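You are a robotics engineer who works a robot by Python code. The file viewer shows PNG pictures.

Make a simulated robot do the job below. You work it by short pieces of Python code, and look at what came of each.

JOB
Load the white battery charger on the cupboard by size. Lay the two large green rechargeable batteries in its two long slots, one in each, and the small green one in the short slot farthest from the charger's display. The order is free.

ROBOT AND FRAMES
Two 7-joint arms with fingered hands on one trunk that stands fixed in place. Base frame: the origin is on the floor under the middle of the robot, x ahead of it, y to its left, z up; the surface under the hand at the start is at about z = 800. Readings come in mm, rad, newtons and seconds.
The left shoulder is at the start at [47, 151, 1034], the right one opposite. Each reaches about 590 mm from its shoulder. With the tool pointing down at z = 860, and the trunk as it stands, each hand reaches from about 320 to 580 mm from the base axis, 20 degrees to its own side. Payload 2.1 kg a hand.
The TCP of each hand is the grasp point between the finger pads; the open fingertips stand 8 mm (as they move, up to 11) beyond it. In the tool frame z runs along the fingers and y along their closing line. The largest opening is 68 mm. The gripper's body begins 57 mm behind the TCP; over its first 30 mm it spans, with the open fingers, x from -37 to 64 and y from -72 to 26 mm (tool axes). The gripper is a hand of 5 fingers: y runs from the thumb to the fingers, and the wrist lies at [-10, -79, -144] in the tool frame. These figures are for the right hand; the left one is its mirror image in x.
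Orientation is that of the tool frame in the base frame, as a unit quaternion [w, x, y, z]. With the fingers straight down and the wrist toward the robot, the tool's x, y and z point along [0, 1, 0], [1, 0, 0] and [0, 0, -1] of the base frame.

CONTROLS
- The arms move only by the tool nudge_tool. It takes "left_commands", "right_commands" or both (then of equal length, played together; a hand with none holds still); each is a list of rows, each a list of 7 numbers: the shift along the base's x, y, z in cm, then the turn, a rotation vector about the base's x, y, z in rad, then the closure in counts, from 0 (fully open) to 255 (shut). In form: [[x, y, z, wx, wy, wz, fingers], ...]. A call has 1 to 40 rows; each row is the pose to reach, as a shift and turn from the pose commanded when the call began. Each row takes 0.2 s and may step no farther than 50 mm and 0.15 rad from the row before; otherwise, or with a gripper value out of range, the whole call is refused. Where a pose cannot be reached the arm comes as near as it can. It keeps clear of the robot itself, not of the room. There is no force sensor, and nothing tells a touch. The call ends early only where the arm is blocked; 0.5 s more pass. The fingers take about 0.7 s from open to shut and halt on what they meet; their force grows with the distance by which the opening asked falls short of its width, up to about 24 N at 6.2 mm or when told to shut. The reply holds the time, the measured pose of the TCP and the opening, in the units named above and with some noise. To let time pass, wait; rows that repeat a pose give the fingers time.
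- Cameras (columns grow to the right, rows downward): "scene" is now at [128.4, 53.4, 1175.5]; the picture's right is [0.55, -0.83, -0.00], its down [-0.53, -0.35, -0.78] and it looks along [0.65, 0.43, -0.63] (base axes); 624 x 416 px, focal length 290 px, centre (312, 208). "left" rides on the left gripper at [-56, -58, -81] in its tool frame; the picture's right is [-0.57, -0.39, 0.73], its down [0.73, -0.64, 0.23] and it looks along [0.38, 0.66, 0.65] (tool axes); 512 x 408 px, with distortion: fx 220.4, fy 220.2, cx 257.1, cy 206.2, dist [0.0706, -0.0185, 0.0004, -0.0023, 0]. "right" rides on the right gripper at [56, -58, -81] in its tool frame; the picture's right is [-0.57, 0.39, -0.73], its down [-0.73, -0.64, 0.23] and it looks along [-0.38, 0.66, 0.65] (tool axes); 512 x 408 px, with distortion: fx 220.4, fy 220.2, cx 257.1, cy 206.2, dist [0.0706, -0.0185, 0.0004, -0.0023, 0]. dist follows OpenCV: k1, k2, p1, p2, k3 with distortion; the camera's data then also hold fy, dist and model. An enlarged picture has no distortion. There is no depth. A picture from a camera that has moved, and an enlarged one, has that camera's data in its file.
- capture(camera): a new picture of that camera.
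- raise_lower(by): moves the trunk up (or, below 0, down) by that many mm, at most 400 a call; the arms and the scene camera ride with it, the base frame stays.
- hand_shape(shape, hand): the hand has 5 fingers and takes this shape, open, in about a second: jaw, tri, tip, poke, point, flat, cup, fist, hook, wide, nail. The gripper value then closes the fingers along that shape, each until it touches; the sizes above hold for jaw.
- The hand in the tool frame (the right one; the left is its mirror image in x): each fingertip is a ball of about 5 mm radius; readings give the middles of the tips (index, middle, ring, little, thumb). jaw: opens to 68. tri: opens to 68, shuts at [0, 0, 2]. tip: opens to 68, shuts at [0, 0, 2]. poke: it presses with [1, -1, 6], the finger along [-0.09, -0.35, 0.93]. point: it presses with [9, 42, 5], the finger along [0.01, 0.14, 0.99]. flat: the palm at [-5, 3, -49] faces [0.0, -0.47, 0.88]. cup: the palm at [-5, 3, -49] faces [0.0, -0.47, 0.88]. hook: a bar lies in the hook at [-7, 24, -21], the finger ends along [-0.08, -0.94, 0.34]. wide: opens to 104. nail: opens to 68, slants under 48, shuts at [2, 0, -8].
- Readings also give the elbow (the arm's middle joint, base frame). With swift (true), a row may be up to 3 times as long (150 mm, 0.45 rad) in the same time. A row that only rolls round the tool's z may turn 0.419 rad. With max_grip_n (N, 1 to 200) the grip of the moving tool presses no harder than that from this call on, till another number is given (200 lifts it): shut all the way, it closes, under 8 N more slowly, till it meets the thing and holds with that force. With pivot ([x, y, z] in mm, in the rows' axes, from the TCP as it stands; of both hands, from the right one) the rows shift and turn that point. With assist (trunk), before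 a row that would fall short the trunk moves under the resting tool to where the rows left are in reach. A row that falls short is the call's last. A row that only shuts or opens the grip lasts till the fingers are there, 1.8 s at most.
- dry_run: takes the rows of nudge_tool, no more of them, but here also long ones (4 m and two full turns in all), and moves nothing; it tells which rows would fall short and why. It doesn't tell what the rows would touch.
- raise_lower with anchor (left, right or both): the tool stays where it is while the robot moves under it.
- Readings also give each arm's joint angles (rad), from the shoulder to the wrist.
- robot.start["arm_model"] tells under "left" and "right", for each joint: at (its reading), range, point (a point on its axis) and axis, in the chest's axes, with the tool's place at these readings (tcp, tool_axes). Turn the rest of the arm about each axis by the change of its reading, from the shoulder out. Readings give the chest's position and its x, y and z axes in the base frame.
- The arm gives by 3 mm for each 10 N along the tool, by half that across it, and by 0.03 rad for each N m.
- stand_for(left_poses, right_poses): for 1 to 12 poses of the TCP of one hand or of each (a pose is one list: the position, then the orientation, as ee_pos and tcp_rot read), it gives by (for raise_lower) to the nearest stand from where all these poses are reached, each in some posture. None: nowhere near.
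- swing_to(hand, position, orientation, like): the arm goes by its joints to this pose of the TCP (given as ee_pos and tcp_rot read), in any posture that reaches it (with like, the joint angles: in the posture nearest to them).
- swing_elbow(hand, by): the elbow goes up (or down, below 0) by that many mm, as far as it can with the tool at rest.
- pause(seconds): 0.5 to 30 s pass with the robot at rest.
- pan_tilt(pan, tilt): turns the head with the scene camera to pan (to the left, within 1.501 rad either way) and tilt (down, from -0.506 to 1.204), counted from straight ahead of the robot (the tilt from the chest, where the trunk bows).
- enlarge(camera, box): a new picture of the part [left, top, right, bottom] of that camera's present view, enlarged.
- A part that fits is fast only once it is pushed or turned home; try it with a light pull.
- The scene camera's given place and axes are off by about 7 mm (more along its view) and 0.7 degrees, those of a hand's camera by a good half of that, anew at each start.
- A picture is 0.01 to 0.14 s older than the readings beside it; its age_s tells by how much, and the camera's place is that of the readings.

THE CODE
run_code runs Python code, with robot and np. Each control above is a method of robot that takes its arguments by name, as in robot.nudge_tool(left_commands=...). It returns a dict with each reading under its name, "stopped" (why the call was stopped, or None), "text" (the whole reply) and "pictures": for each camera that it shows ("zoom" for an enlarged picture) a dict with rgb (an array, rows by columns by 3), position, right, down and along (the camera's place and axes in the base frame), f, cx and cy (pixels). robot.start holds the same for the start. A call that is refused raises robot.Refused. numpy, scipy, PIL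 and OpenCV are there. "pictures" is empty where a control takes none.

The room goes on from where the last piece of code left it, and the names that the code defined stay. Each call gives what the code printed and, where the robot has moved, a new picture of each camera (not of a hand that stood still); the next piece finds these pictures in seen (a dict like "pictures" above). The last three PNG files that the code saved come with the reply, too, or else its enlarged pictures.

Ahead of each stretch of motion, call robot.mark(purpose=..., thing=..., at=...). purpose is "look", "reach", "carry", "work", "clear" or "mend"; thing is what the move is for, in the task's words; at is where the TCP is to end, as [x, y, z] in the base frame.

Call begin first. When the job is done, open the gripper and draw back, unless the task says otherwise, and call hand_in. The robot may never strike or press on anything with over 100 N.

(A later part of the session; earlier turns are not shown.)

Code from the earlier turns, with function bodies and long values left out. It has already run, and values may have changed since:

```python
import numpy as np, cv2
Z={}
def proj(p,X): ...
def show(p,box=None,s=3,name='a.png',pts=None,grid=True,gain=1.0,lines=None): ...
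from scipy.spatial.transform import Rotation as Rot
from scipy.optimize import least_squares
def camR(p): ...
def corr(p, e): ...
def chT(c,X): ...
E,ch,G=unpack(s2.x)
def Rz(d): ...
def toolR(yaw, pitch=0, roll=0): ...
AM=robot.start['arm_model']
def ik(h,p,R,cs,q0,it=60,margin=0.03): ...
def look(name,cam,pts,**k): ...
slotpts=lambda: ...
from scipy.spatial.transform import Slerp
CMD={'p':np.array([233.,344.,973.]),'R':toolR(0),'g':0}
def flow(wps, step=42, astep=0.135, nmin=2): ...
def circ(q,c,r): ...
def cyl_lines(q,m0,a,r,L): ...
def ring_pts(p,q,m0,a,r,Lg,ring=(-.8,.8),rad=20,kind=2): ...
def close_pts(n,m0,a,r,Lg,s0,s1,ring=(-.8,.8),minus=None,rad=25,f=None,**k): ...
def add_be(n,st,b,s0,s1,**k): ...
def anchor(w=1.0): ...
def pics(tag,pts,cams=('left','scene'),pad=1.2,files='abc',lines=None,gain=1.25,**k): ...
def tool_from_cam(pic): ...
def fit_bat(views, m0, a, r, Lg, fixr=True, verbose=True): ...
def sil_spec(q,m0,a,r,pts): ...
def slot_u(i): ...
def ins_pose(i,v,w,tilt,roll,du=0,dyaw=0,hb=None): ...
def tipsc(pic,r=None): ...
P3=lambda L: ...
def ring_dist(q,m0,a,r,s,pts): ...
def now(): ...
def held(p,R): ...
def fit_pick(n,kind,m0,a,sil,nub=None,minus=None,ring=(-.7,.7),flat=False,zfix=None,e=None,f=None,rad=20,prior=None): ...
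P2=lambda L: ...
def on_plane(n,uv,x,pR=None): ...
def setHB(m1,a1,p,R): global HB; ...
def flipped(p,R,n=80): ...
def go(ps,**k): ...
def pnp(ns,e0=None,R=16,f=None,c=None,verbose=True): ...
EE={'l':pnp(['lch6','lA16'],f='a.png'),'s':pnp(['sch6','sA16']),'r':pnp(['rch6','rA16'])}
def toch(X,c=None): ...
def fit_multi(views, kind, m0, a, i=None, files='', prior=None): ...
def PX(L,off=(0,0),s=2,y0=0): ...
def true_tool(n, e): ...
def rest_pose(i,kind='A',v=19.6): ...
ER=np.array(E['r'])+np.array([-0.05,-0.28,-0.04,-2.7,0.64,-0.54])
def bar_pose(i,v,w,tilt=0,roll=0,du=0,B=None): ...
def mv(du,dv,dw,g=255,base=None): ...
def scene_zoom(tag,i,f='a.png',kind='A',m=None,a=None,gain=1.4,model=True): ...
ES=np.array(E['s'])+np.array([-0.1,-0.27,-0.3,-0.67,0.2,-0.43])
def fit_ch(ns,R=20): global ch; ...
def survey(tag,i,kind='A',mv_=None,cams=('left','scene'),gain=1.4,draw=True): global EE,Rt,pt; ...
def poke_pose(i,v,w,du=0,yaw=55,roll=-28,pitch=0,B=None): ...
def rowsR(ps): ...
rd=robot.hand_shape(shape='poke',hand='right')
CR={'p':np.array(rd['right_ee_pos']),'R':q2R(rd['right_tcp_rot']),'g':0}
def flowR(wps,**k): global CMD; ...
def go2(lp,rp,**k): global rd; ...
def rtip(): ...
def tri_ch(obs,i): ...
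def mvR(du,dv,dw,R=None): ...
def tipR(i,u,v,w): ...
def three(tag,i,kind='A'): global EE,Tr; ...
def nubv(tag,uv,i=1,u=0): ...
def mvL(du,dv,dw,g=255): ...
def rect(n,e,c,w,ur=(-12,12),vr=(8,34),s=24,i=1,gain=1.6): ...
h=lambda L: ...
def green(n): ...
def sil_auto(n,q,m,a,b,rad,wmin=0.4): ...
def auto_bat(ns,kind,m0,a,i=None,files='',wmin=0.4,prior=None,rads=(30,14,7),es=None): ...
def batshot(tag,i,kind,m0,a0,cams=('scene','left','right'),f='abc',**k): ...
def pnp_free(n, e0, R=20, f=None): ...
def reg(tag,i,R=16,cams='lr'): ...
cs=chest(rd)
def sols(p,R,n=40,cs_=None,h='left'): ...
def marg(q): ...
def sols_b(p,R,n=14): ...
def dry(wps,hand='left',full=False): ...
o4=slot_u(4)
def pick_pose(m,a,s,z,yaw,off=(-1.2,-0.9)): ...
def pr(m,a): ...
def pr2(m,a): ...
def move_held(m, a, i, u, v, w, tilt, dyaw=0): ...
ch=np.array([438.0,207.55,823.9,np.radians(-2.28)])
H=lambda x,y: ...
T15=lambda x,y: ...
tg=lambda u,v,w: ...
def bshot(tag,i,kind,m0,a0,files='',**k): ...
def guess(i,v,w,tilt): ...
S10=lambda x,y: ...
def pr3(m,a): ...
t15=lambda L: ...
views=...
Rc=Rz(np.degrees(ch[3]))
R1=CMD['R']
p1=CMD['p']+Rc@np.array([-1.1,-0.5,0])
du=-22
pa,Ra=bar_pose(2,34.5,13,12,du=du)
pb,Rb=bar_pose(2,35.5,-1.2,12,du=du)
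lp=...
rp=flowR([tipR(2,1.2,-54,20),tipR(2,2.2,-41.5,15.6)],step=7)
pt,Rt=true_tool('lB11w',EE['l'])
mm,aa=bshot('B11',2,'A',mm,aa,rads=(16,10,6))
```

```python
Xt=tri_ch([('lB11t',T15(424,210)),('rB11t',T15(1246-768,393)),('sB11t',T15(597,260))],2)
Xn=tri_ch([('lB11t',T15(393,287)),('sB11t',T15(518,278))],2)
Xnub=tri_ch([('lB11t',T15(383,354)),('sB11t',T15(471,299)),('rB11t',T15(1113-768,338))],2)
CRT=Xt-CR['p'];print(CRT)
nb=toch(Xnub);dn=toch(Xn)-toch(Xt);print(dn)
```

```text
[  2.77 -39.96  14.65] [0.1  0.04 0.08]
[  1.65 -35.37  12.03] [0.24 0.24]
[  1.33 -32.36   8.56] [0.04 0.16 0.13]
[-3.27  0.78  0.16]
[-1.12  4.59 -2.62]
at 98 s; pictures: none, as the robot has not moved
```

```python
wp=[(1.6,-36.2,15.2),(1.4,-33.0,15.1),(1.2,-29.5,15.0),(1.0,-26.3,14.7),(0.9,-24.0,13.8)]
rp=[tipR(2,*w) for w in wp]
robot.mark(purpose='work',thing='second large green battery in the second long slot',at=list(map(float,rp[-1][0])))
go2(None,rp)
three('B12',2,'A')
mm,aa=bshot('B12',2,'A',*guess(2,22,-3,11.5),rads=(16,10,6))
```

```text
stopped None t 99.8 rows 5
right [440.0, 183.8, 837.3] err [-1.39 -1.52 -0.24] rot [-2.91  2.13 -0.62] open 0.3 tips [1.8, -3.8, 1.0] [4.6, -2.2, -27.5] q [1.878, -0.276, -2.194, 0.508, -2.829, -0.789, -1.478] elbow [269.1, -72.8, 943.2]
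charger [441.39 212.44] -4.24 moved [2.11 2.34] 0.69 inl 22 33
['lB12w'] de [ 2.67  0.02 -0.58 -3.14 -0.86 17.1 ] n 44 inl 31
['rB12w'] de [ -0.96  -2.11  -1.64 -12.94   8.23  -0.64] n 36 inl 27
right tip (commanded) [ -1.32 -26.5   13.8 ]
n [4, 16, 10] inl 28 sd [0.19 0.15 0.14]
slot 2 minus [ 2.77 22.32 -4.39] nub [ -2.4  -25.26   9.01] tilt 15.6 yaw -6.2
at 101 s; pictures: scene, right, a.png, b.png, c.png
```

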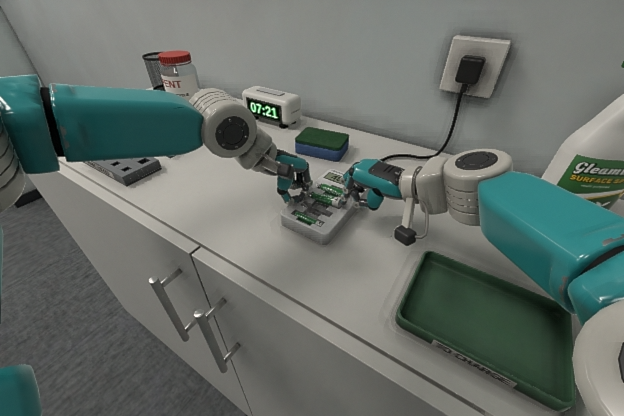

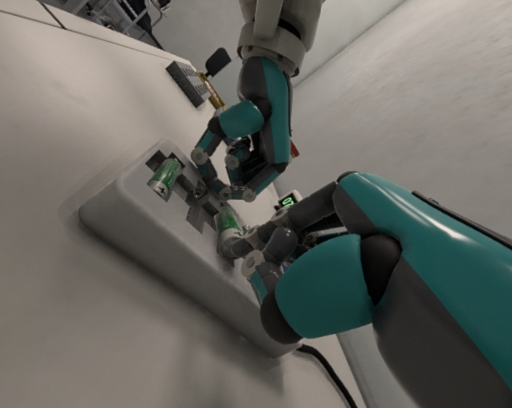

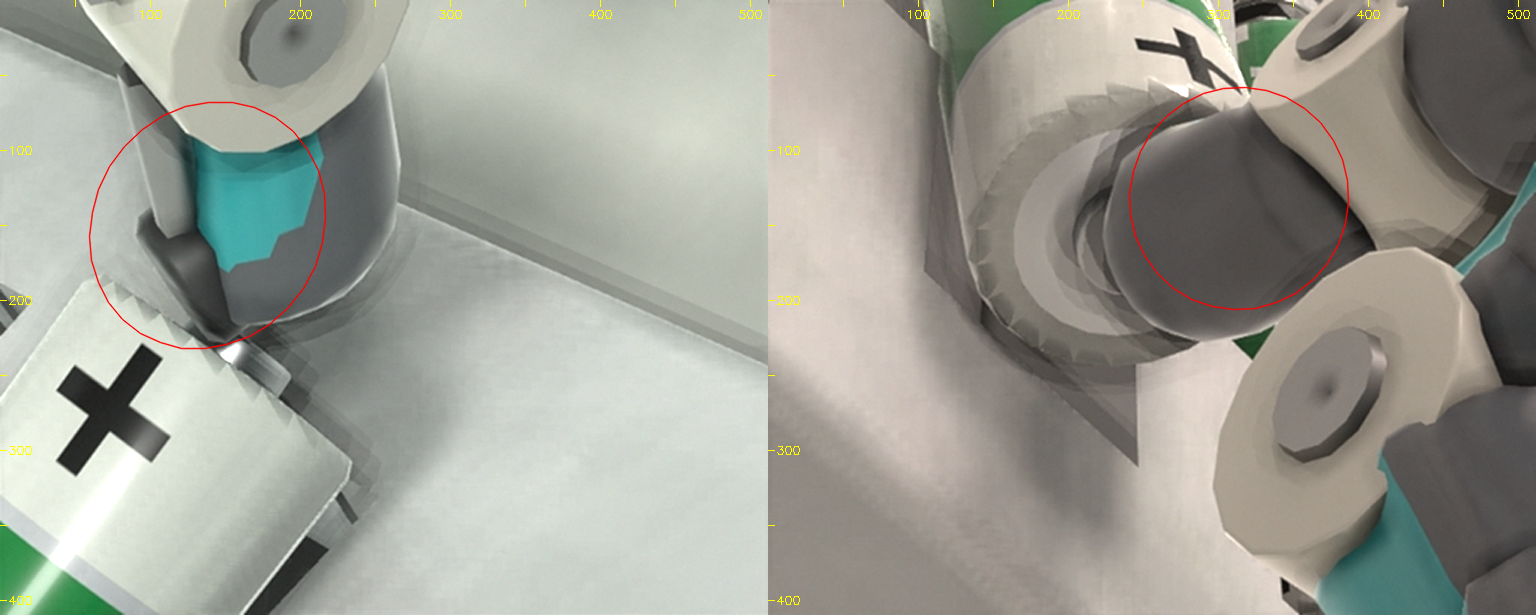

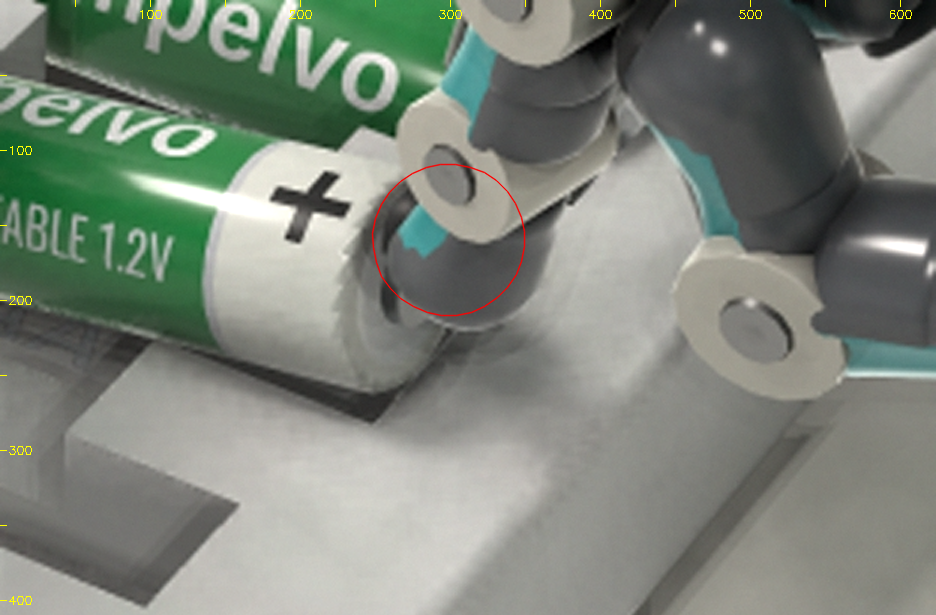

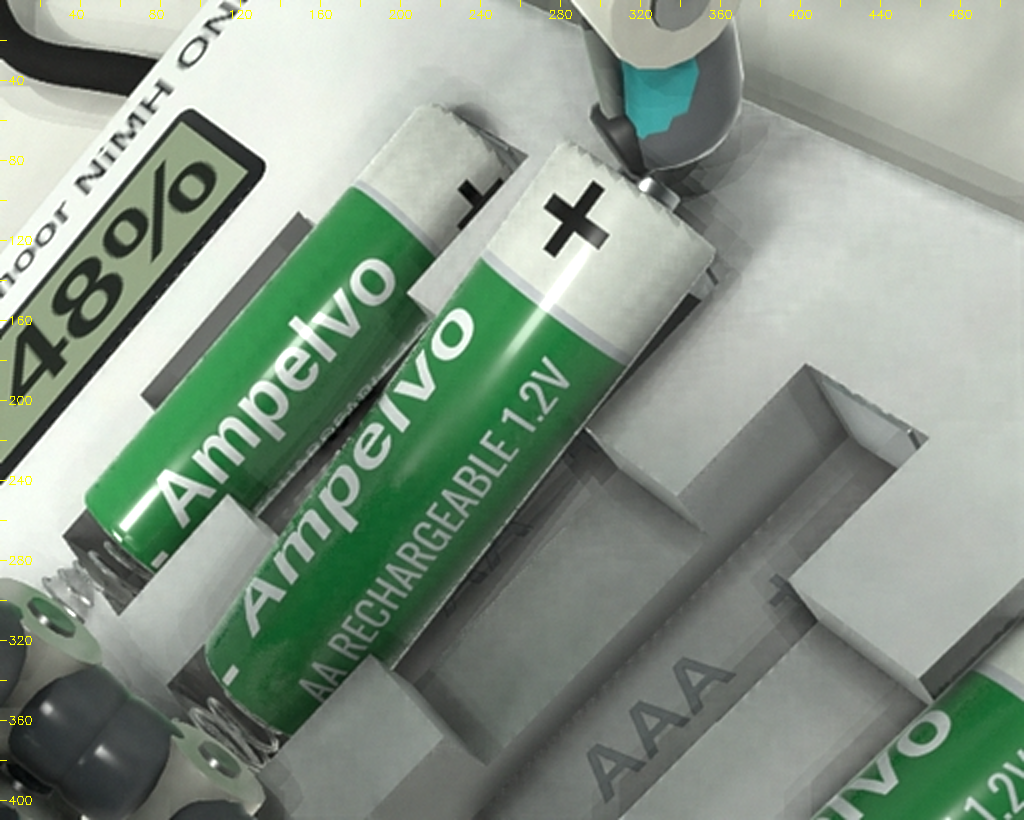

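```python
look('sB13w','scene',np.r_[slotpts(),chT(ch,[[-66,42,-22],[-66,-42,-22],[70,-42,-22]])],pad=1.1);show(Z['sB13w'],s=2,name='a.png',gain=1.3)
look('lB13w','left',slotpts(),pad=1.15);show(Z['lB13w'],s=2,name='b.png',gain=1.3)
look('rB13w','right',np.r_[slotpts(),chT(ch,[[-66,-42,-22]])],pad=1.1);show(Z['rB13w'],s=2,name='c.png',gain=1.3)
print(robot.capture(camera='left')['text'])
```

```text
taken
at 101 s; pictures: a.png, b.png, c.png
```

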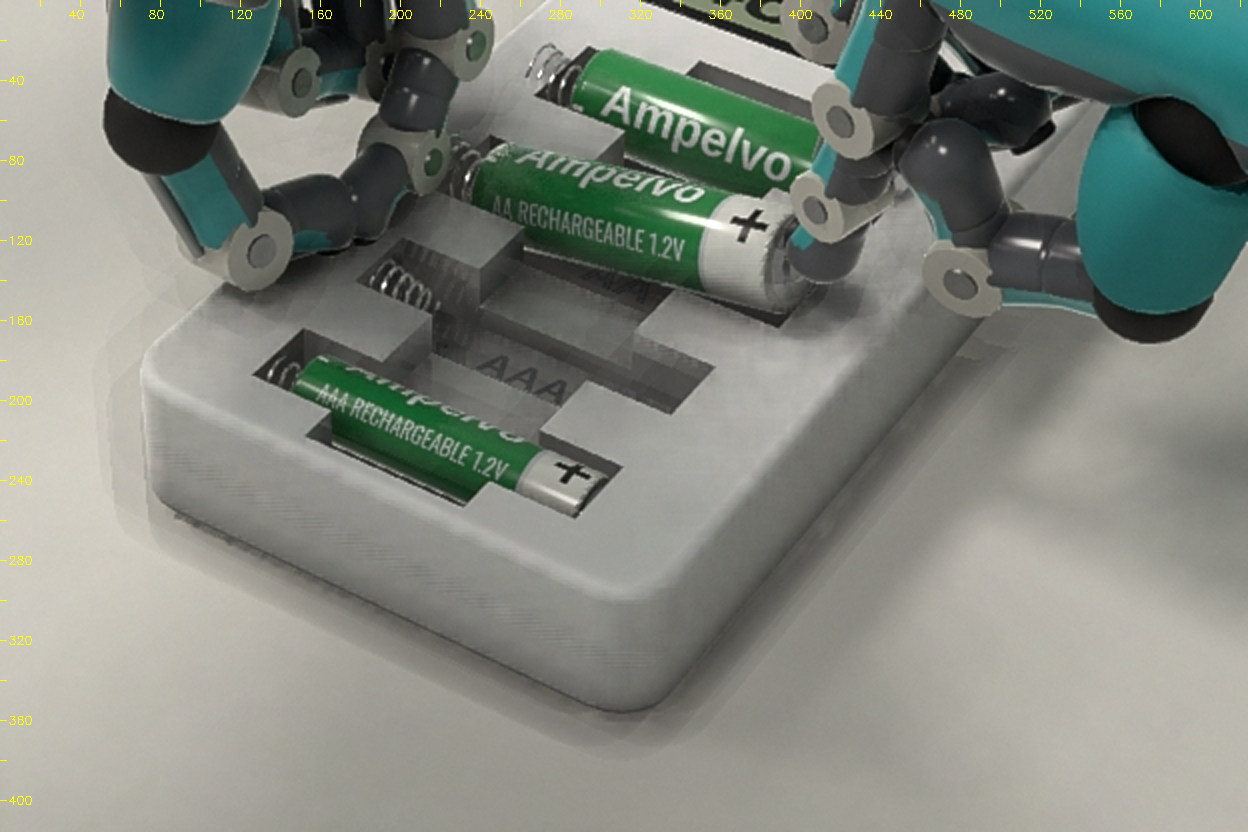

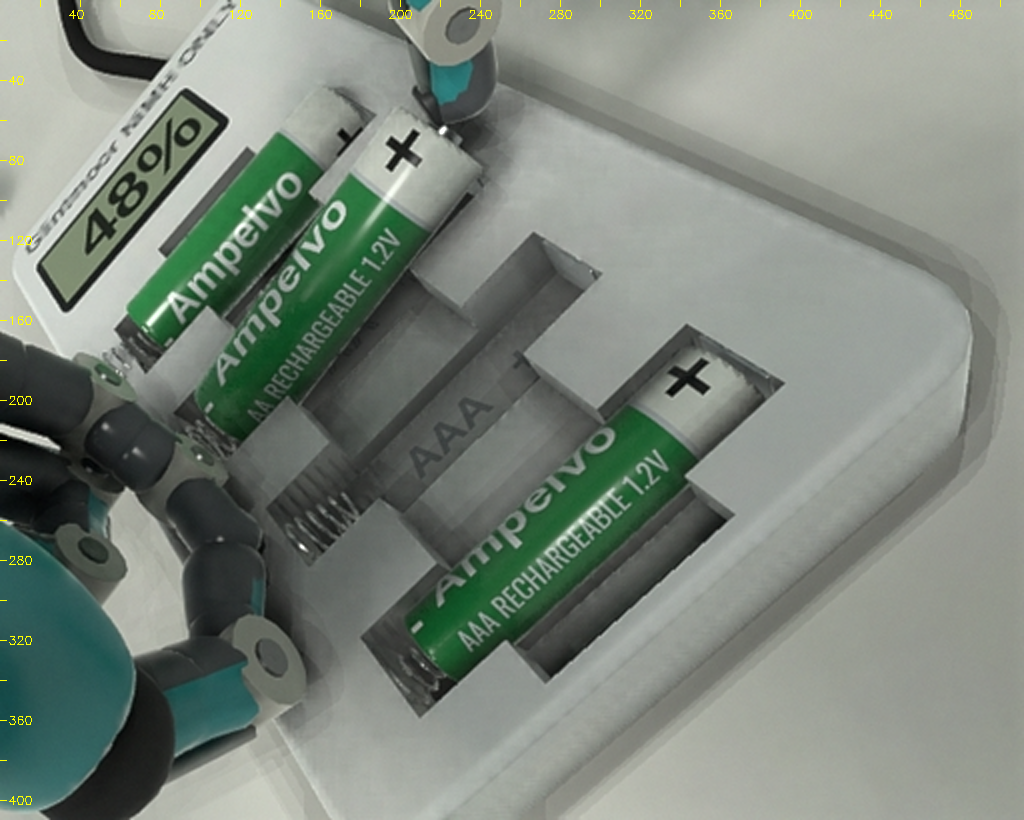

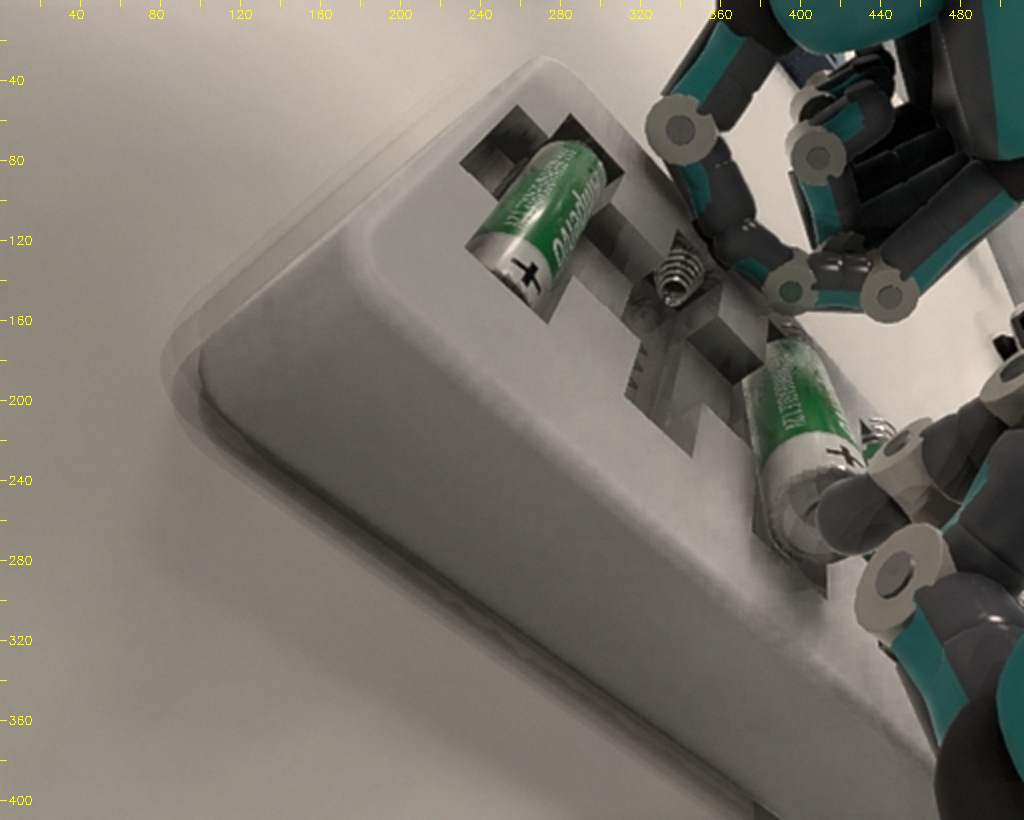

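```python
o3=slot_u(3);wB,LB=G['wB']/2,G['LB']/2
Pm=np.array([[o4+wB,LB,0],[o4-wB,LB,0],[o4+wB,-LB,0],[o4-wB,-LB,0],[o3+wB,LB,0],[o3-wB,LB,0],[o3+wB,-LB,0],[o3-wB,-LB,0],[slot_u(1)-7.54,27.44,0]])
uv=np.array(h([(303,329),(252,375),(622,466),(577,517),(400,240),(357,281),(713,366),(672,412),(535,94)]))
q=corr(Z['sB13w'],ES);s=least_squares(lambda x:(proj(q,chT([x[0],x[1],ch[2],x[2]],Pm))-uv).ravel(),ch[[0,1,3]]);print(s.x[:2],np.degrees(s.x[2]),np.abs(s.fun).max())
ch[[0,1,3]]=s.x;fit_ch(['sB13w'],R=4)
EE['l']=pnp('lB13w',e0=E['l'],R=25);EE['r']=pnp('rB13w',e0=ER,R=25)
e_=pnp_free('sB13w',ES,R=4);print('tilt',np.degrees(Rot.from_matrix(camR(corr(Z['sB13w'],ES))@camR(corr(Z['sB13w'],e_)).T).as_rotvec()))
mm,aa=bshot('B13',2,'A',*guess(2,21.5,-3,12.5),rads=(16,10,6),files='abc')
print('cmd tip',toch(CR['p']+CRT));Xt=tri_ch([('lB12t',T15(280,213)),('rB12t',T15(1215-768,230)),('sB12t',T15(470,252))],2)
pt,Rt=true_tool('lB13w',EE['l']);print(pt-CMD['p'],np.array([toch(pt+Rt@np.array(t)) for t in rd['left_fingertips']])[[0,4]])
```

```text
[443.03 216.35] -0.18659726147506764 1.5387526904286233
charger [442.88 216.21] -0.32 moved [-0.15 -0.14] -0.14 inl 59 63
['lB13w'] de [ 2.08  0.55 -0.53  0.45 -0.61  1.18] n 67 inl 64
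['rB13w'] de [ 0.77 -0.49  0.09  2.8   3.56  1.56] n 56 inl 50
['sB13w'] de [ 0.08  0.01 -0.02  0.02 -0.2   0.07] n 63 inl 59
tilt [-0.08 -0.03 -0.03]
n [12, 18, 17] inl 44 sd [0.14 0.13 0.07]
slot 2 minus [ 3.75 19.49 -4.9 ] nub [ -4.25 -27.58   8.92] tilt 16.2 yaw -9.7
cmd tip [ -4.59 -30.14  13.8 ]
[ -4.15 -31.28  12.82] [0.26 0.04 0.25]
[0.42 0.06 3.94] [[-20.48  30.37   3.  ]
 [-24.95  32.16   4.02]]
at 101 s; pictures: a.png, b.png, c.png
```

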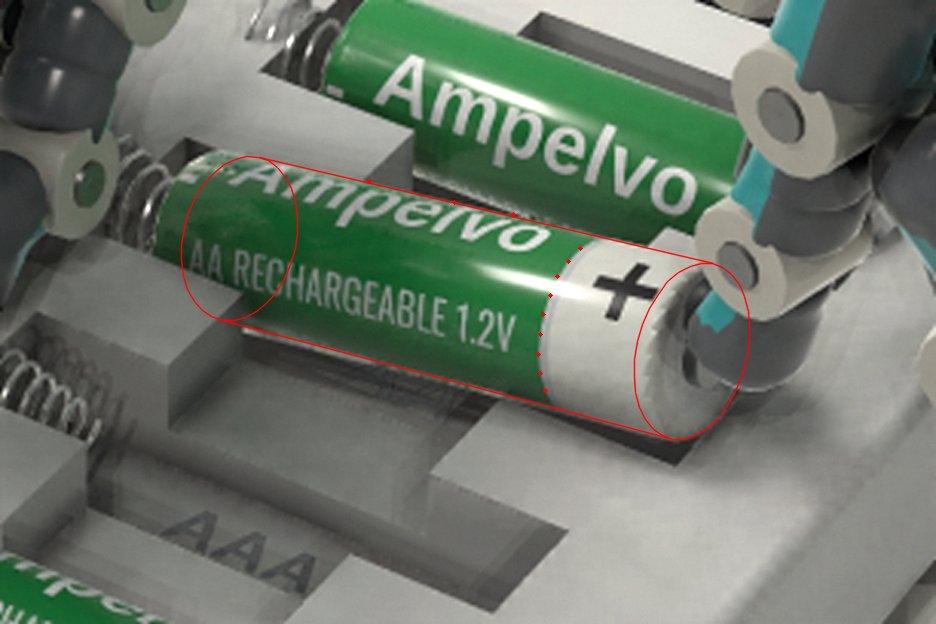

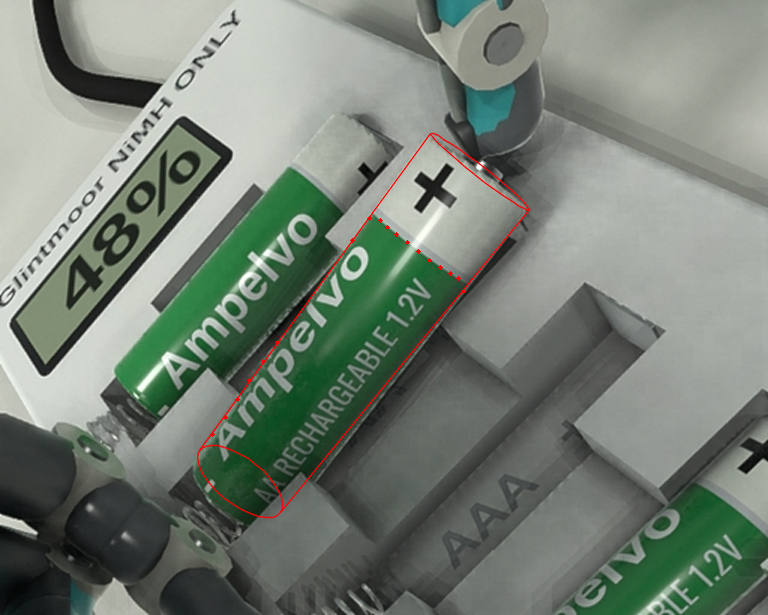

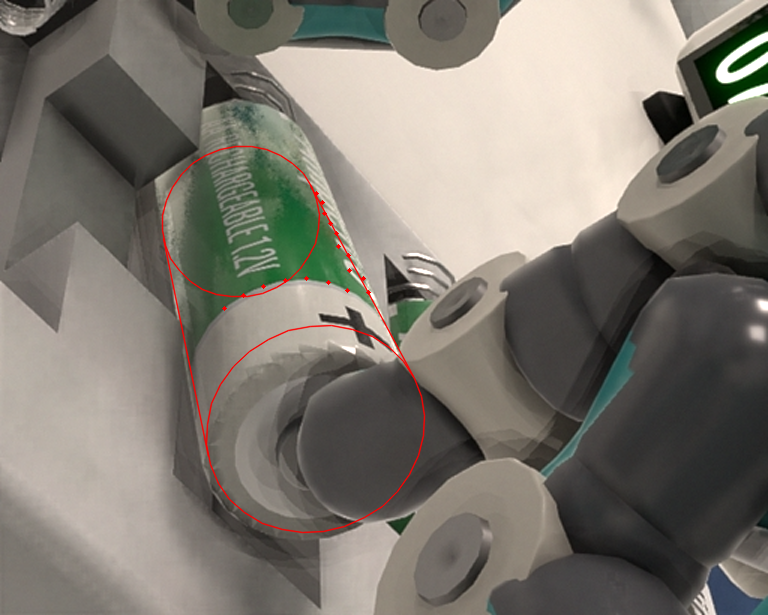

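```python
views=[dict(n='sB13b',e=ES,sil=t15([(230,152),(400,187),(590,238),(690,260),(245,333),(400,369),(550,405),(660,432)]),minus=t15([(158,235),(172,186),(200,159)]),ring=(-.6,.6)),
 dict(n='lB13b',e=EE['l'],sil=t15([(203,445),(290,328),(372,217),(428,141),(310,478),(390,378),(465,285),(525,212)]),minus=t15([(195,475),(215,503),(245,519)]),ring=(-.6,.6)),
 dict(n='rB13b',e=EE['r'],minus=t15([(205,108),(240,100),(285,112)]),sil=t15([(322,190),(372,295),(165,230),(190,370)]),ring=(-.6,.6))]
mm,aa=fit_multi(views,'A',*guess(2,21,-3,12.5),i=2,files='abc')
print('DIP');Xi=tri_ch([('sB13b',T15(90,182)),('lB13b',T15(203,543)),('rB13b',T15(248,12))],2)
print('right ball');Xt=tri_ch([('sB13b',T15(757,328)),('lB13b',T15(497,110)),('rB13b',T15(376,443))],2)
print('nail');Xn=tri_ch([('sB13b',T15(690,345)),('lB13b',T15(474,160))],2)
```

```text
res max 3.6 rms 1.33 sd [0.09 0.05 0.07] [0.27 0.21]
slot 2 minus [ 0.58 21.1  -2.82] plus [ -3.14 -27.27   7.99] tilt 12.6 yaw -4.4
DIP
[-9.82 25.39  6.65] [0.24 0.1  0.14]
right ball
[ -4.18 -31.41  13.09] [0.25 0.14 0.15]
nail
[ -4.4  -26.52  10.08] [0.51 0.51]
at 101 s; pictures: a.png, b.png, c.png
```

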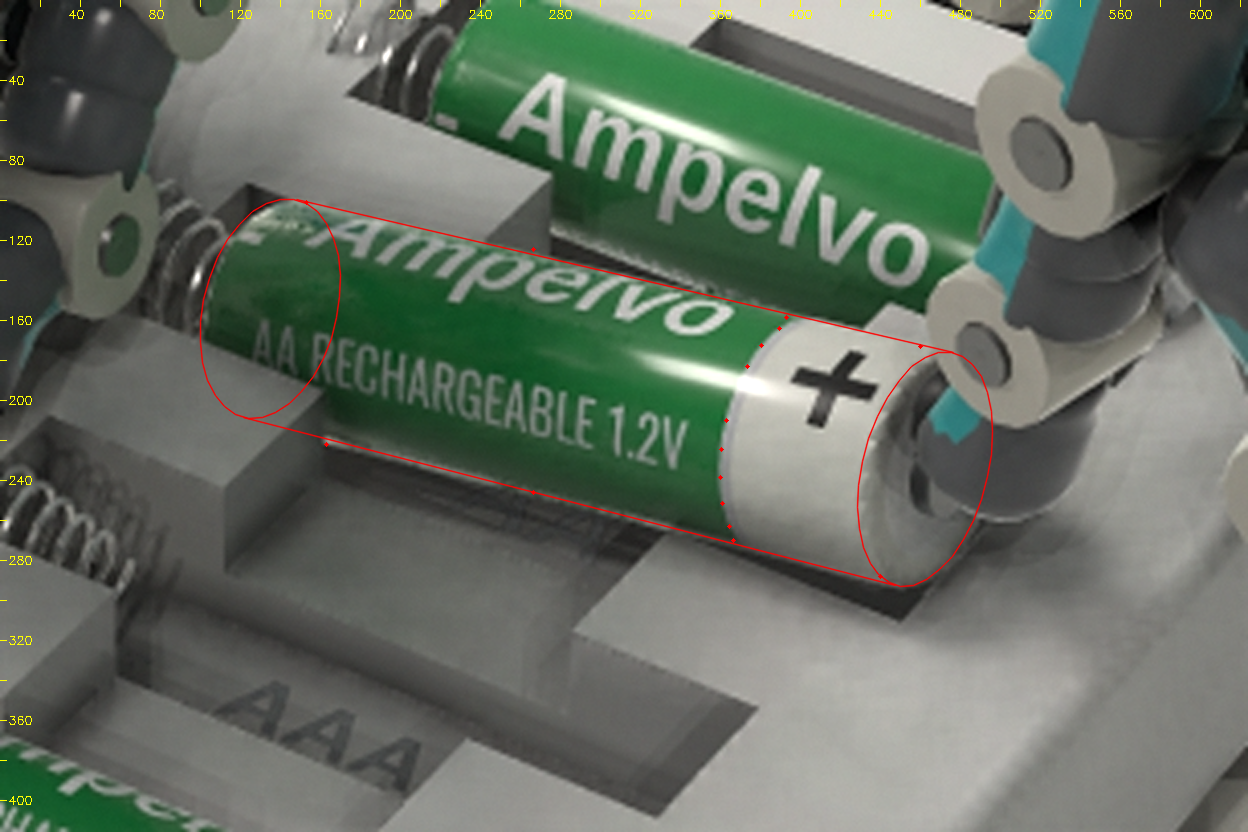

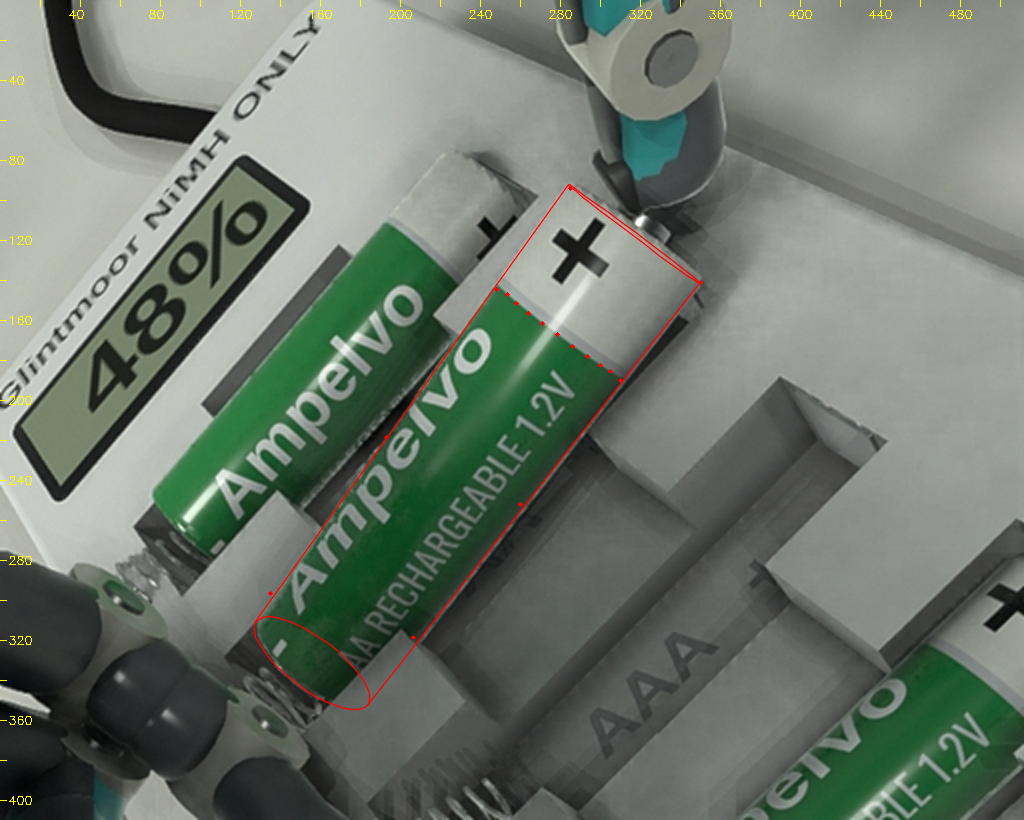

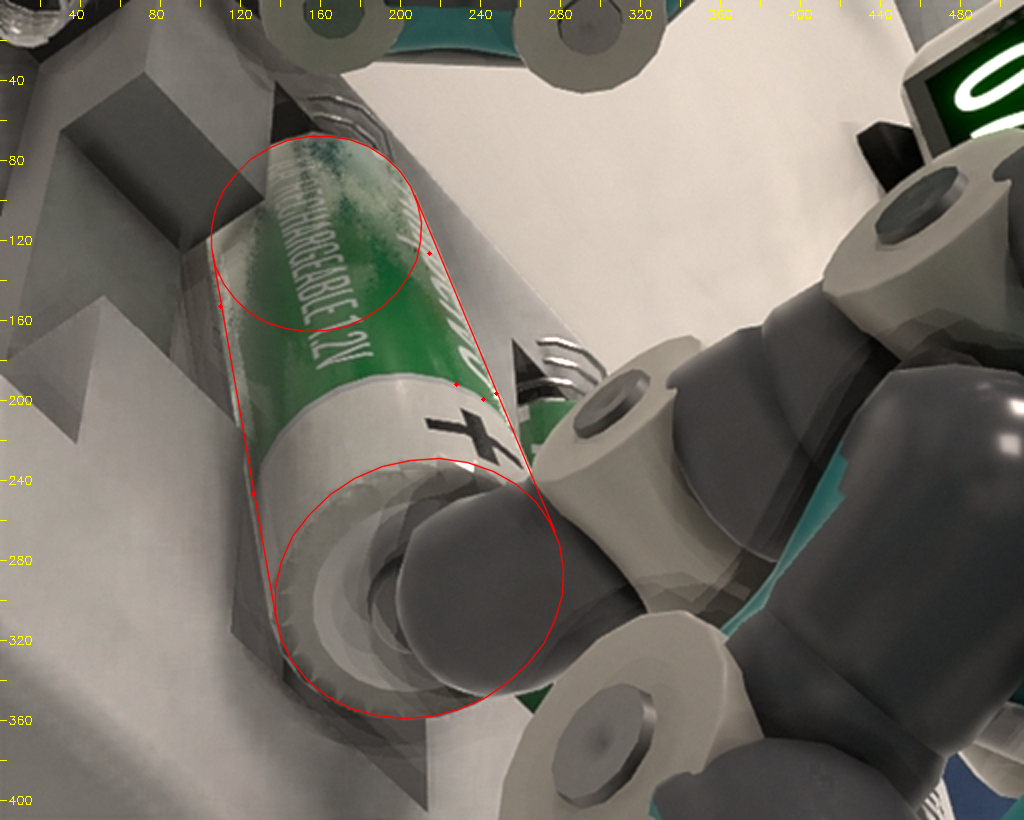

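```python
chB11=np.array([439.28,210.09,823.9,np.radians(-4.93)])
e11=pnp('rB11w',e0=ER,R=30,c=chB11);q11=corr(Z['rB11w'],e11);q13=corr(Z['rB13w'],EE['r'])
X11=chT(chB11,[2.77,-39.96,14.65])[0]
b11=camR(q11).T@(X11-q11['position']);b13=camR(q13).T@(Xt-q13['position'])
print('finger bend in base axes',camR(q13)@(b13-b11))
print('hand moved (at the tip)',q13['position']+camR(q13)@b11-X11,'commanded',CR['p']+CRT-X11)
r=robot.capture(camera='right');print([k for k in r.keys()])
print(robot.dry_run(right_commands=[[0,0,0,0,0,0,0]])['text'])
```

```text
['rB11w'] de [-0.09  0.23  1.06  5.59  7.29  2.4 ] n 60 inl 55
finger bend in base axes [ 0.01 -0.69 -0.16]
hand moved (at the tip) [-0.1  15.47 -1.4 ] commanded [-0.49 16.06 -0.85]
['stopped', 'text', 'taken', 'pictures']
every row is in reach
right fingertips at the last pose, as now bent (base frame): [[439.0, 184.0, 837.0], [444.0, 164.0, 863.0], [454.0, 159.0, 868.0], [462.0, 155.0, 870.0], [435.0, 168.0, 860.0]]
at 101 s; pictures: scene
```

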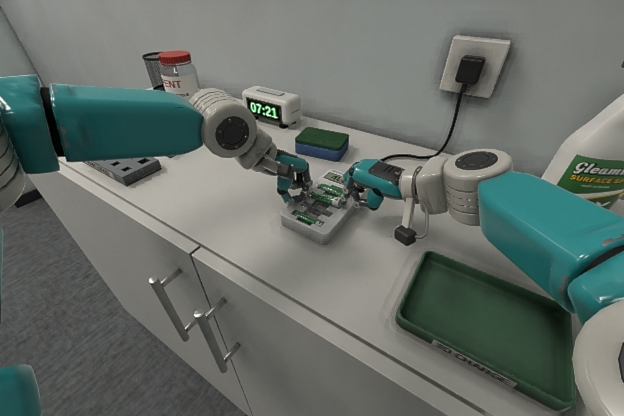

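```python
wp=[(-4.2,-30.1,14.0),(-2.6,-29.6,14.2),(-0.8,-28.0,14.2),(0.2,-25.9,13.5),(0.3,-24.7,11.6),(0.3,-24.5,9.4),(0.3,-24.5,7.6)]
rp=[tipR(2,*w) for w in wp];lp=[mv(0,0,-2.0),mv(0,0,-3.0)]
robot.mark(purpose='work',thing='second large green battery in the second long slot',at=list(map(float,rp[-1][0])))
go2(lp,rp)
look('sB14w','scene',slotpts(),pad=1.15);fit_ch(['sB14w'],R=25)
look('lB14w','left',slotpts(),pad=1.1);EE['l']=pnp('lB14w',e0=E['l'],R=25);look('rB14w','right',slotpts(),pad=1.05);EE['r']=pnp('rB14w',e0=ER,R=25)
mm,aa=bshot('B14',2,'A',*guess(2,23,-2.8,4.5),rads=(16,10,6),files='abc',wmin=-0.5)
```

```text
Traceback (most recent call last):
  File "code130", line 5, in <module>
    go2(lp,rp)
    ~~~^^^^^^^
  File "code59", line 16, in go2
    if 'every row is in reach' not in t: raise RuntimeError(t)
                                         ^^^^^^^^^^^^^^^^^^^^^
RuntimeError: right hand would fall short: row 5, 6, 7 (row 5: joint 2, 5 at its end (1 is at the shoulder); short by 4.0 mm and 0.0 rad; the last pose is in reach with the trunk moved by -50.0 mm; with assist the robot looks for a place from which the rows are in reach)
left fingertips at the last pose, as now bent (base frame): [[423.0, 245.0, 821.0], [422.0, 260.0, 850.0], [421.0, 272.0, 851.0], [421.0, 280.0, 853.0], [418.0, 248.0, 821.0]]
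right fingertips at the last pose, as now bent (base frame): [[444.0, 190.0, 831.0], [449.0, 169.0, 857.0], [459.0, 164.0, 861.0], [467.0, 161.0, 864.0], [440.0, 173.0, 854.0]]
at 101 s; pictures: scene
```

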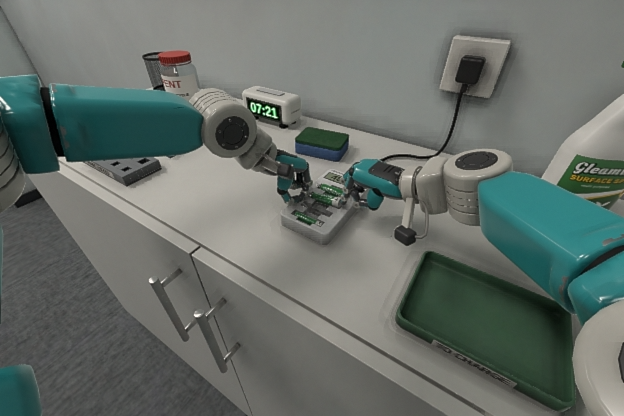

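```python
bt=CR['R'].T@CRT
def tipRR(i,u,v,w,R): return (chT(ch,[slot_u(i)+u,v,w])[0]-R@bt,R,0)
y0=90-4.94
for yaw,roll in ((79,-32),(74,-32),(70,-32),(74,-38),(74,-26)):
    Rn=toolR(yaw,0,roll);sl=Slerp([0,1],Rot.from_matrix([CR['R'],Rn]))
    fr=[.15,.45,.75,1,1,1,1,1,1,1,1]
    W=wp+[(0.3,-30,6),(0.3,-30,14),(0.5,-16,14),(0.5,-16,4)]
    rp=[tipRR(2,*w,sl(f).as_matrix()) for w,f in zip(W,fr)]
    t=robot.dry_run(right_commands=rowsR(rp))['text'].split('right fingertips')[0]
    q_,e_=ik('right',rp[-1][0],Rn,cs,rd['right_joint angles']);print(yaw,roll,t.strip()[:200],q_.round(2),round(e_,1))
print(np.array(AM['right']['range']).T)
```

```text
79 -32 every row is in reach [ 1.82 -0.37 -2.23  0.38 -2.83 -0.7  -1.42] 0.9
74 -32 every row is in reach [ 1.9  -0.27 -2.19  0.67 -2.79 -0.46 -1.45] 0.0
70 -32 every row is in reach [ 1.94 -0.24 -2.17  0.81 -2.77 -0.31 -1.46] 0.0
74 -38 every row is in reach [ 1.83 -0.2  -2.05  0.76 -2.75 -0.4  -1.65] 0.0
74 -26 every row is in reach [ 1.94 -0.37 -2.34  0.53 -2.83 -0.57 -1.25] 0.6
[[-1.15 -0.4  -2.57  0.03 -2.86 -2.01 -3.  ]
 [ 2.97  2.57  2.57  2.51  2.86  2.01  3.  ]]
at 101 s; pictures: scene
```

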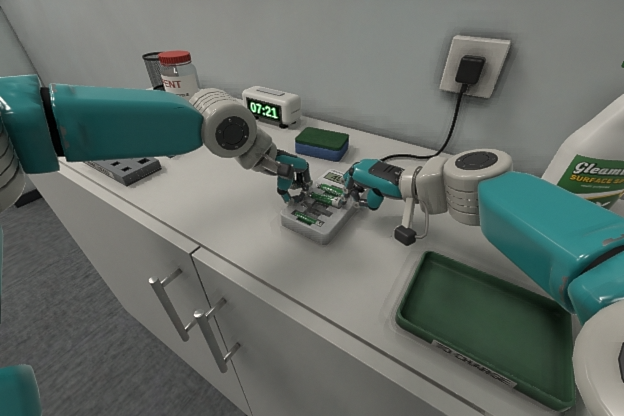

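```python
Rn=toolR(74,0,-32);sl=Slerp([0,1],Rot.from_matrix([CR['R'],Rn]))
W=[(-4.5,-30.1,14.0),(-3.6,-29.9,14.2),(-2.4,-29.0,14.2),(-1.3,-27.6,14.1),(-0.7,-25.8,13.6)]
rp=[tipRR(2,*w,sl(f).as_matrix()) for w,f in zip(W,[.12,.42,.75,1,1])];lp=[mv(0,0,-2.0),mv(0,0,-3.0)]
robot.mark(purpose='work',thing='second large green battery in the second long slot',at=list(map(float,rp[-1][0])))
go2(lp,rp);CRT=Rn@bt
def reg2(tag):
    look('s'+tag+'w','scene',slotpts(),pad=1.15);fit_ch(['s'+tag+'w'],R=25)
    look('l'+tag+'w','left',slotpts(),pad=1.1);EE['l']=pnp('l'+tag+'w',e0=E['l'],R=25);look('r'+tag+'w','right',slotpts(),pad=1.05);EE['r']=pnp('r'+tag+'w',e0=ER,R=25)
reg2('B14')
def over(tag,g):
    for cam,f in zip(('scene','left','right'),'abc'):
        n=cam[0]+tag+'b';look(n,cam,chT(ch,[[11,32,0],[11,-36,17],[-9,32,0],[-9,-36,0]]),pad=1.03,minw=45);q=corr(Z[n],EE[n[0]])
        show(Z[n],s=1.5,name=f+'.png',gain=1.4,grid=False,lines=cyl_lines(q,*g,6.9,48.5)+[(circ(q,CR['p']+CRT,4.6),(0,0,255))])
over('B14',guess(2,22.3,-2.9,12));print(toch(CR['p']+CRT))
```

```text
stopped None t 102.0 rows 5
left [422.4, 247.6, 819.0] err [0.65 0.07 6.78] rot [ 5.18 -3.17  4.62] open 0.1 tips [-2.4, 0.5, -7.4] [-1.2, -4.1, -8.7] q [-0.559, 2.018, 0.592, 1.7, 1.841, -0.656, 0.375] elbow [149.7, 342.1, 996.3]
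right [443.7, 185.6, 837.7] err [-1.39 -3.42  0.36] rot [2.63 4.61 7.24] open 0.3 tips [1.9, 0.0, 1.8] [4.6, -2.2, -27.5] q [1.983, -0.155, -2.15, 0.899, -2.772, -0.384, -1.494] elbow [271.0, -100.1, 968.9]
charger [442.79 216.27] -0.21 moved [-0.09  0.06] 0.11 inl 63 67
['lB14w'] de [ 2.21  0.42 -0.59 -0.78 -1.56  1.57] n 70 inl 66
['rB14w'] de [ 0.7  -0.78 -0.85  0.96  2.82  3.1 ] n 59 inl 58
[ -0.66 -25.85  13.6 ]
at 102 s; pictures: scene, right, a.png, b.png, c.png
```

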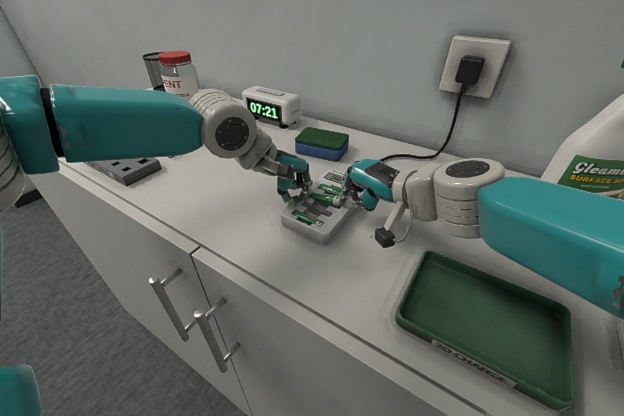

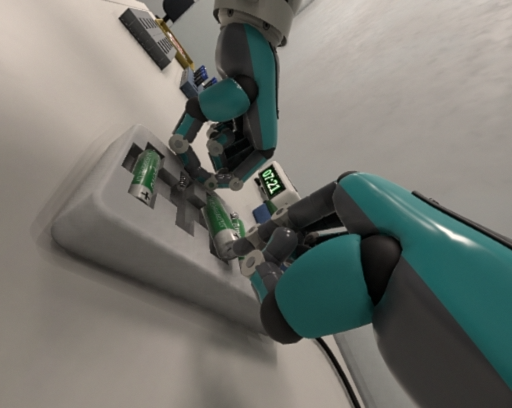

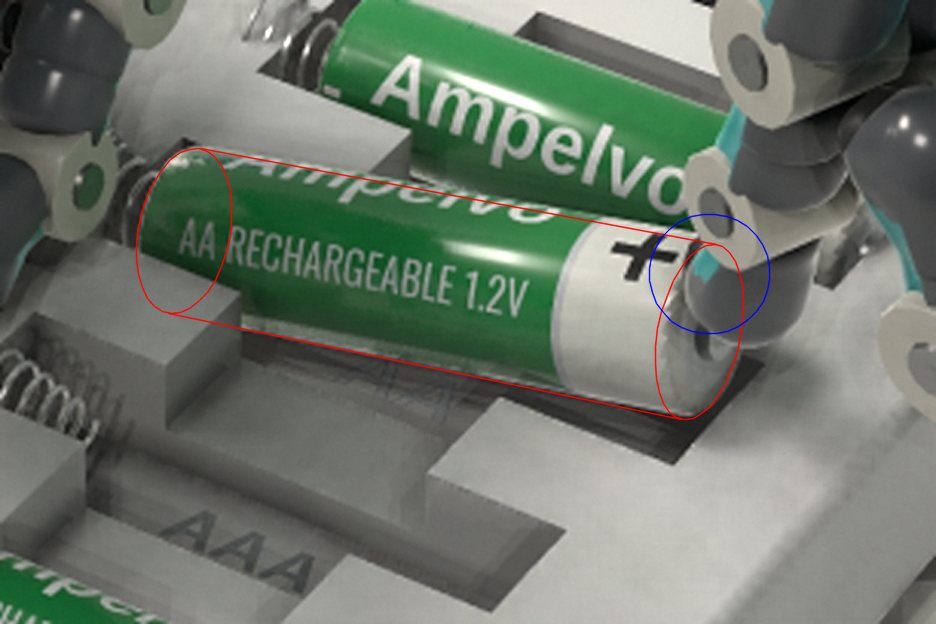

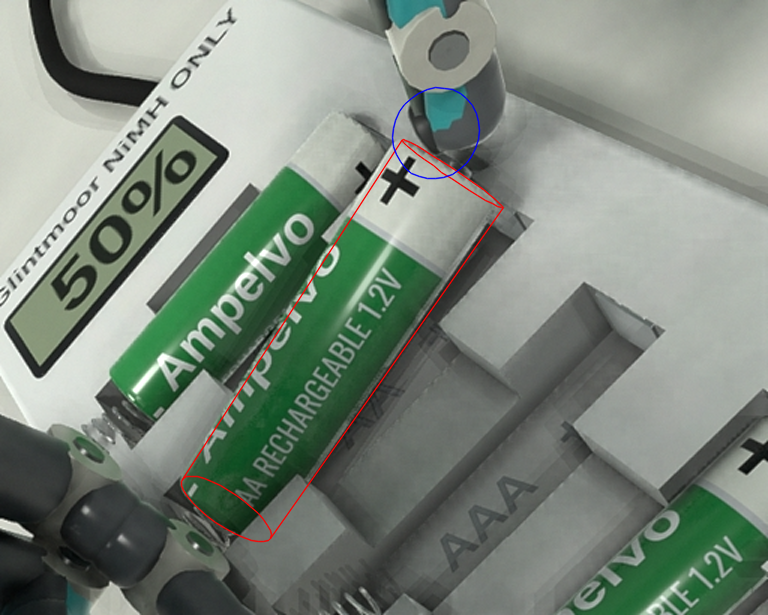

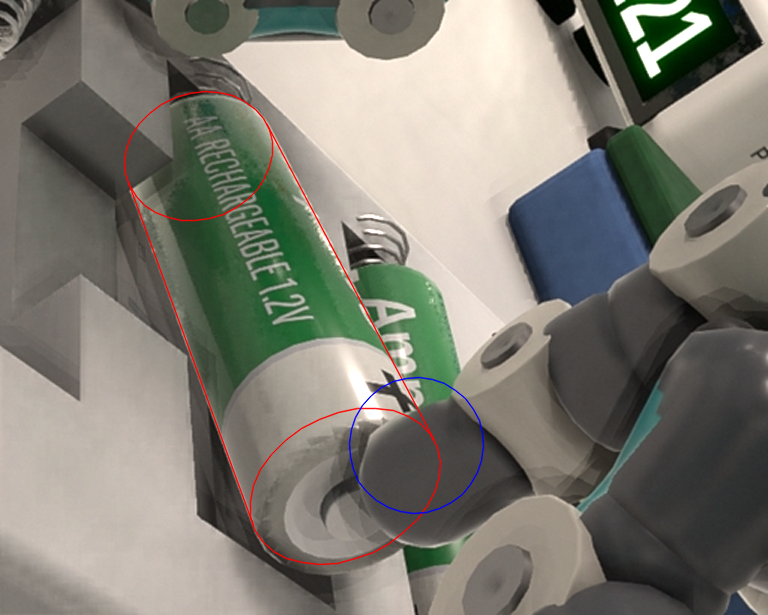

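```python
views=[dict(n='sB14b',e=ES,sil=t15([(200,149),(400,182),(590,217),(680,232),(245,326),(400,354),(560,387),(660,406)]),minus=t15([(141,235),(152,185),(178,155)]),ring=(-.6,.6)),
 dict(n='lB14b',e=EE['l'],sil=t15([(186,468),(280,320),(345,220),(393,149),(310,477),(380,370),(442,282),(492,208)]),minus=t15([(182,490),(200,515),(230,534)]),ring=(-.6,.6)),
 dict(n='rB14b',e=EE['r'],minus=t15([(175,98),(210,93),(250,107)]),sil=t15([(300,180),(380,340),(140,205),(222,432)]),ring=(-.6,.6))]
mm,aa=fit_multi(views,'A',*guess(2,22.3,-2.9,12),i=2)
print('right ball');Xt=tri_ch([('sB14b',T15(748,285)),('lB14b',T15(460,106)),('rB14b',T15(431,478))],2)
```

```text
res max 3.1 rms 0.9 sd [0.07 0.04 0.06] [0.21 0.17]
slot 2 minus [ 0.21 22.84 -2.85] plus [  1.42 -25.87   6.95] tilt 11.4 yaw 1.4
right ball
[ -1.04 -29.42  14.22] [0.11 0.17 0.16]
at 102 s; pictures: none, as the robot has not moved
```

```python
wp=[(-1.2,-25.6,11.3),(-1.6,-25.5,8.5),(-1.7,-25.5,6.0),(-1.7,-25.7,4.3),(-2.0,-29,4.3),(-2.0,-32.5,5.6),(-1.5,-33,10),(-0.7,-29,13.5),(0,-20,13.5)]
rp=[tipR(2,*w) for w in wp]
robot.mark(purpose='work',thing='second large green battery in the second long slot',at=list(map(float,tipR(2,0,-19,6)[0])))
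go2(None,rp)
reg2('B15');over('B15',guess(2,22.75,-2.8,1.5));print(toch(CR['p']+CRT))
```

```text
stopped None t 104.2 rows 9
right [443.8, 191.1, 838.3] err [-1.98 -3.78  1.06] rot [0.72 4.88 7.16] open 0.3 tips [1.9, 1.1, 2.3] [4.6, -2.2, -27.5] q [1.97, -0.195, -2.164, 0.841, -2.766, -0.403, -1.478] elbow [270.3, -90.2, 967.2]
charger [442.96 216.24] -0.21 moved [ 0.17 -0.03] 0.0 inl 65 67
['lB15w'] de [ 2.08  0.43 -0.37 -0.02 -1.11  0.88] n 73 inl 71
['rB15w'] de [-0.37 -1.71 -0.61  2.26  2.15  0.81] n 61 inl 59
[ -0.17 -19.97  13.5 ]
at 104 s; pictures: scene, right, a.png, b.png, c.png
```

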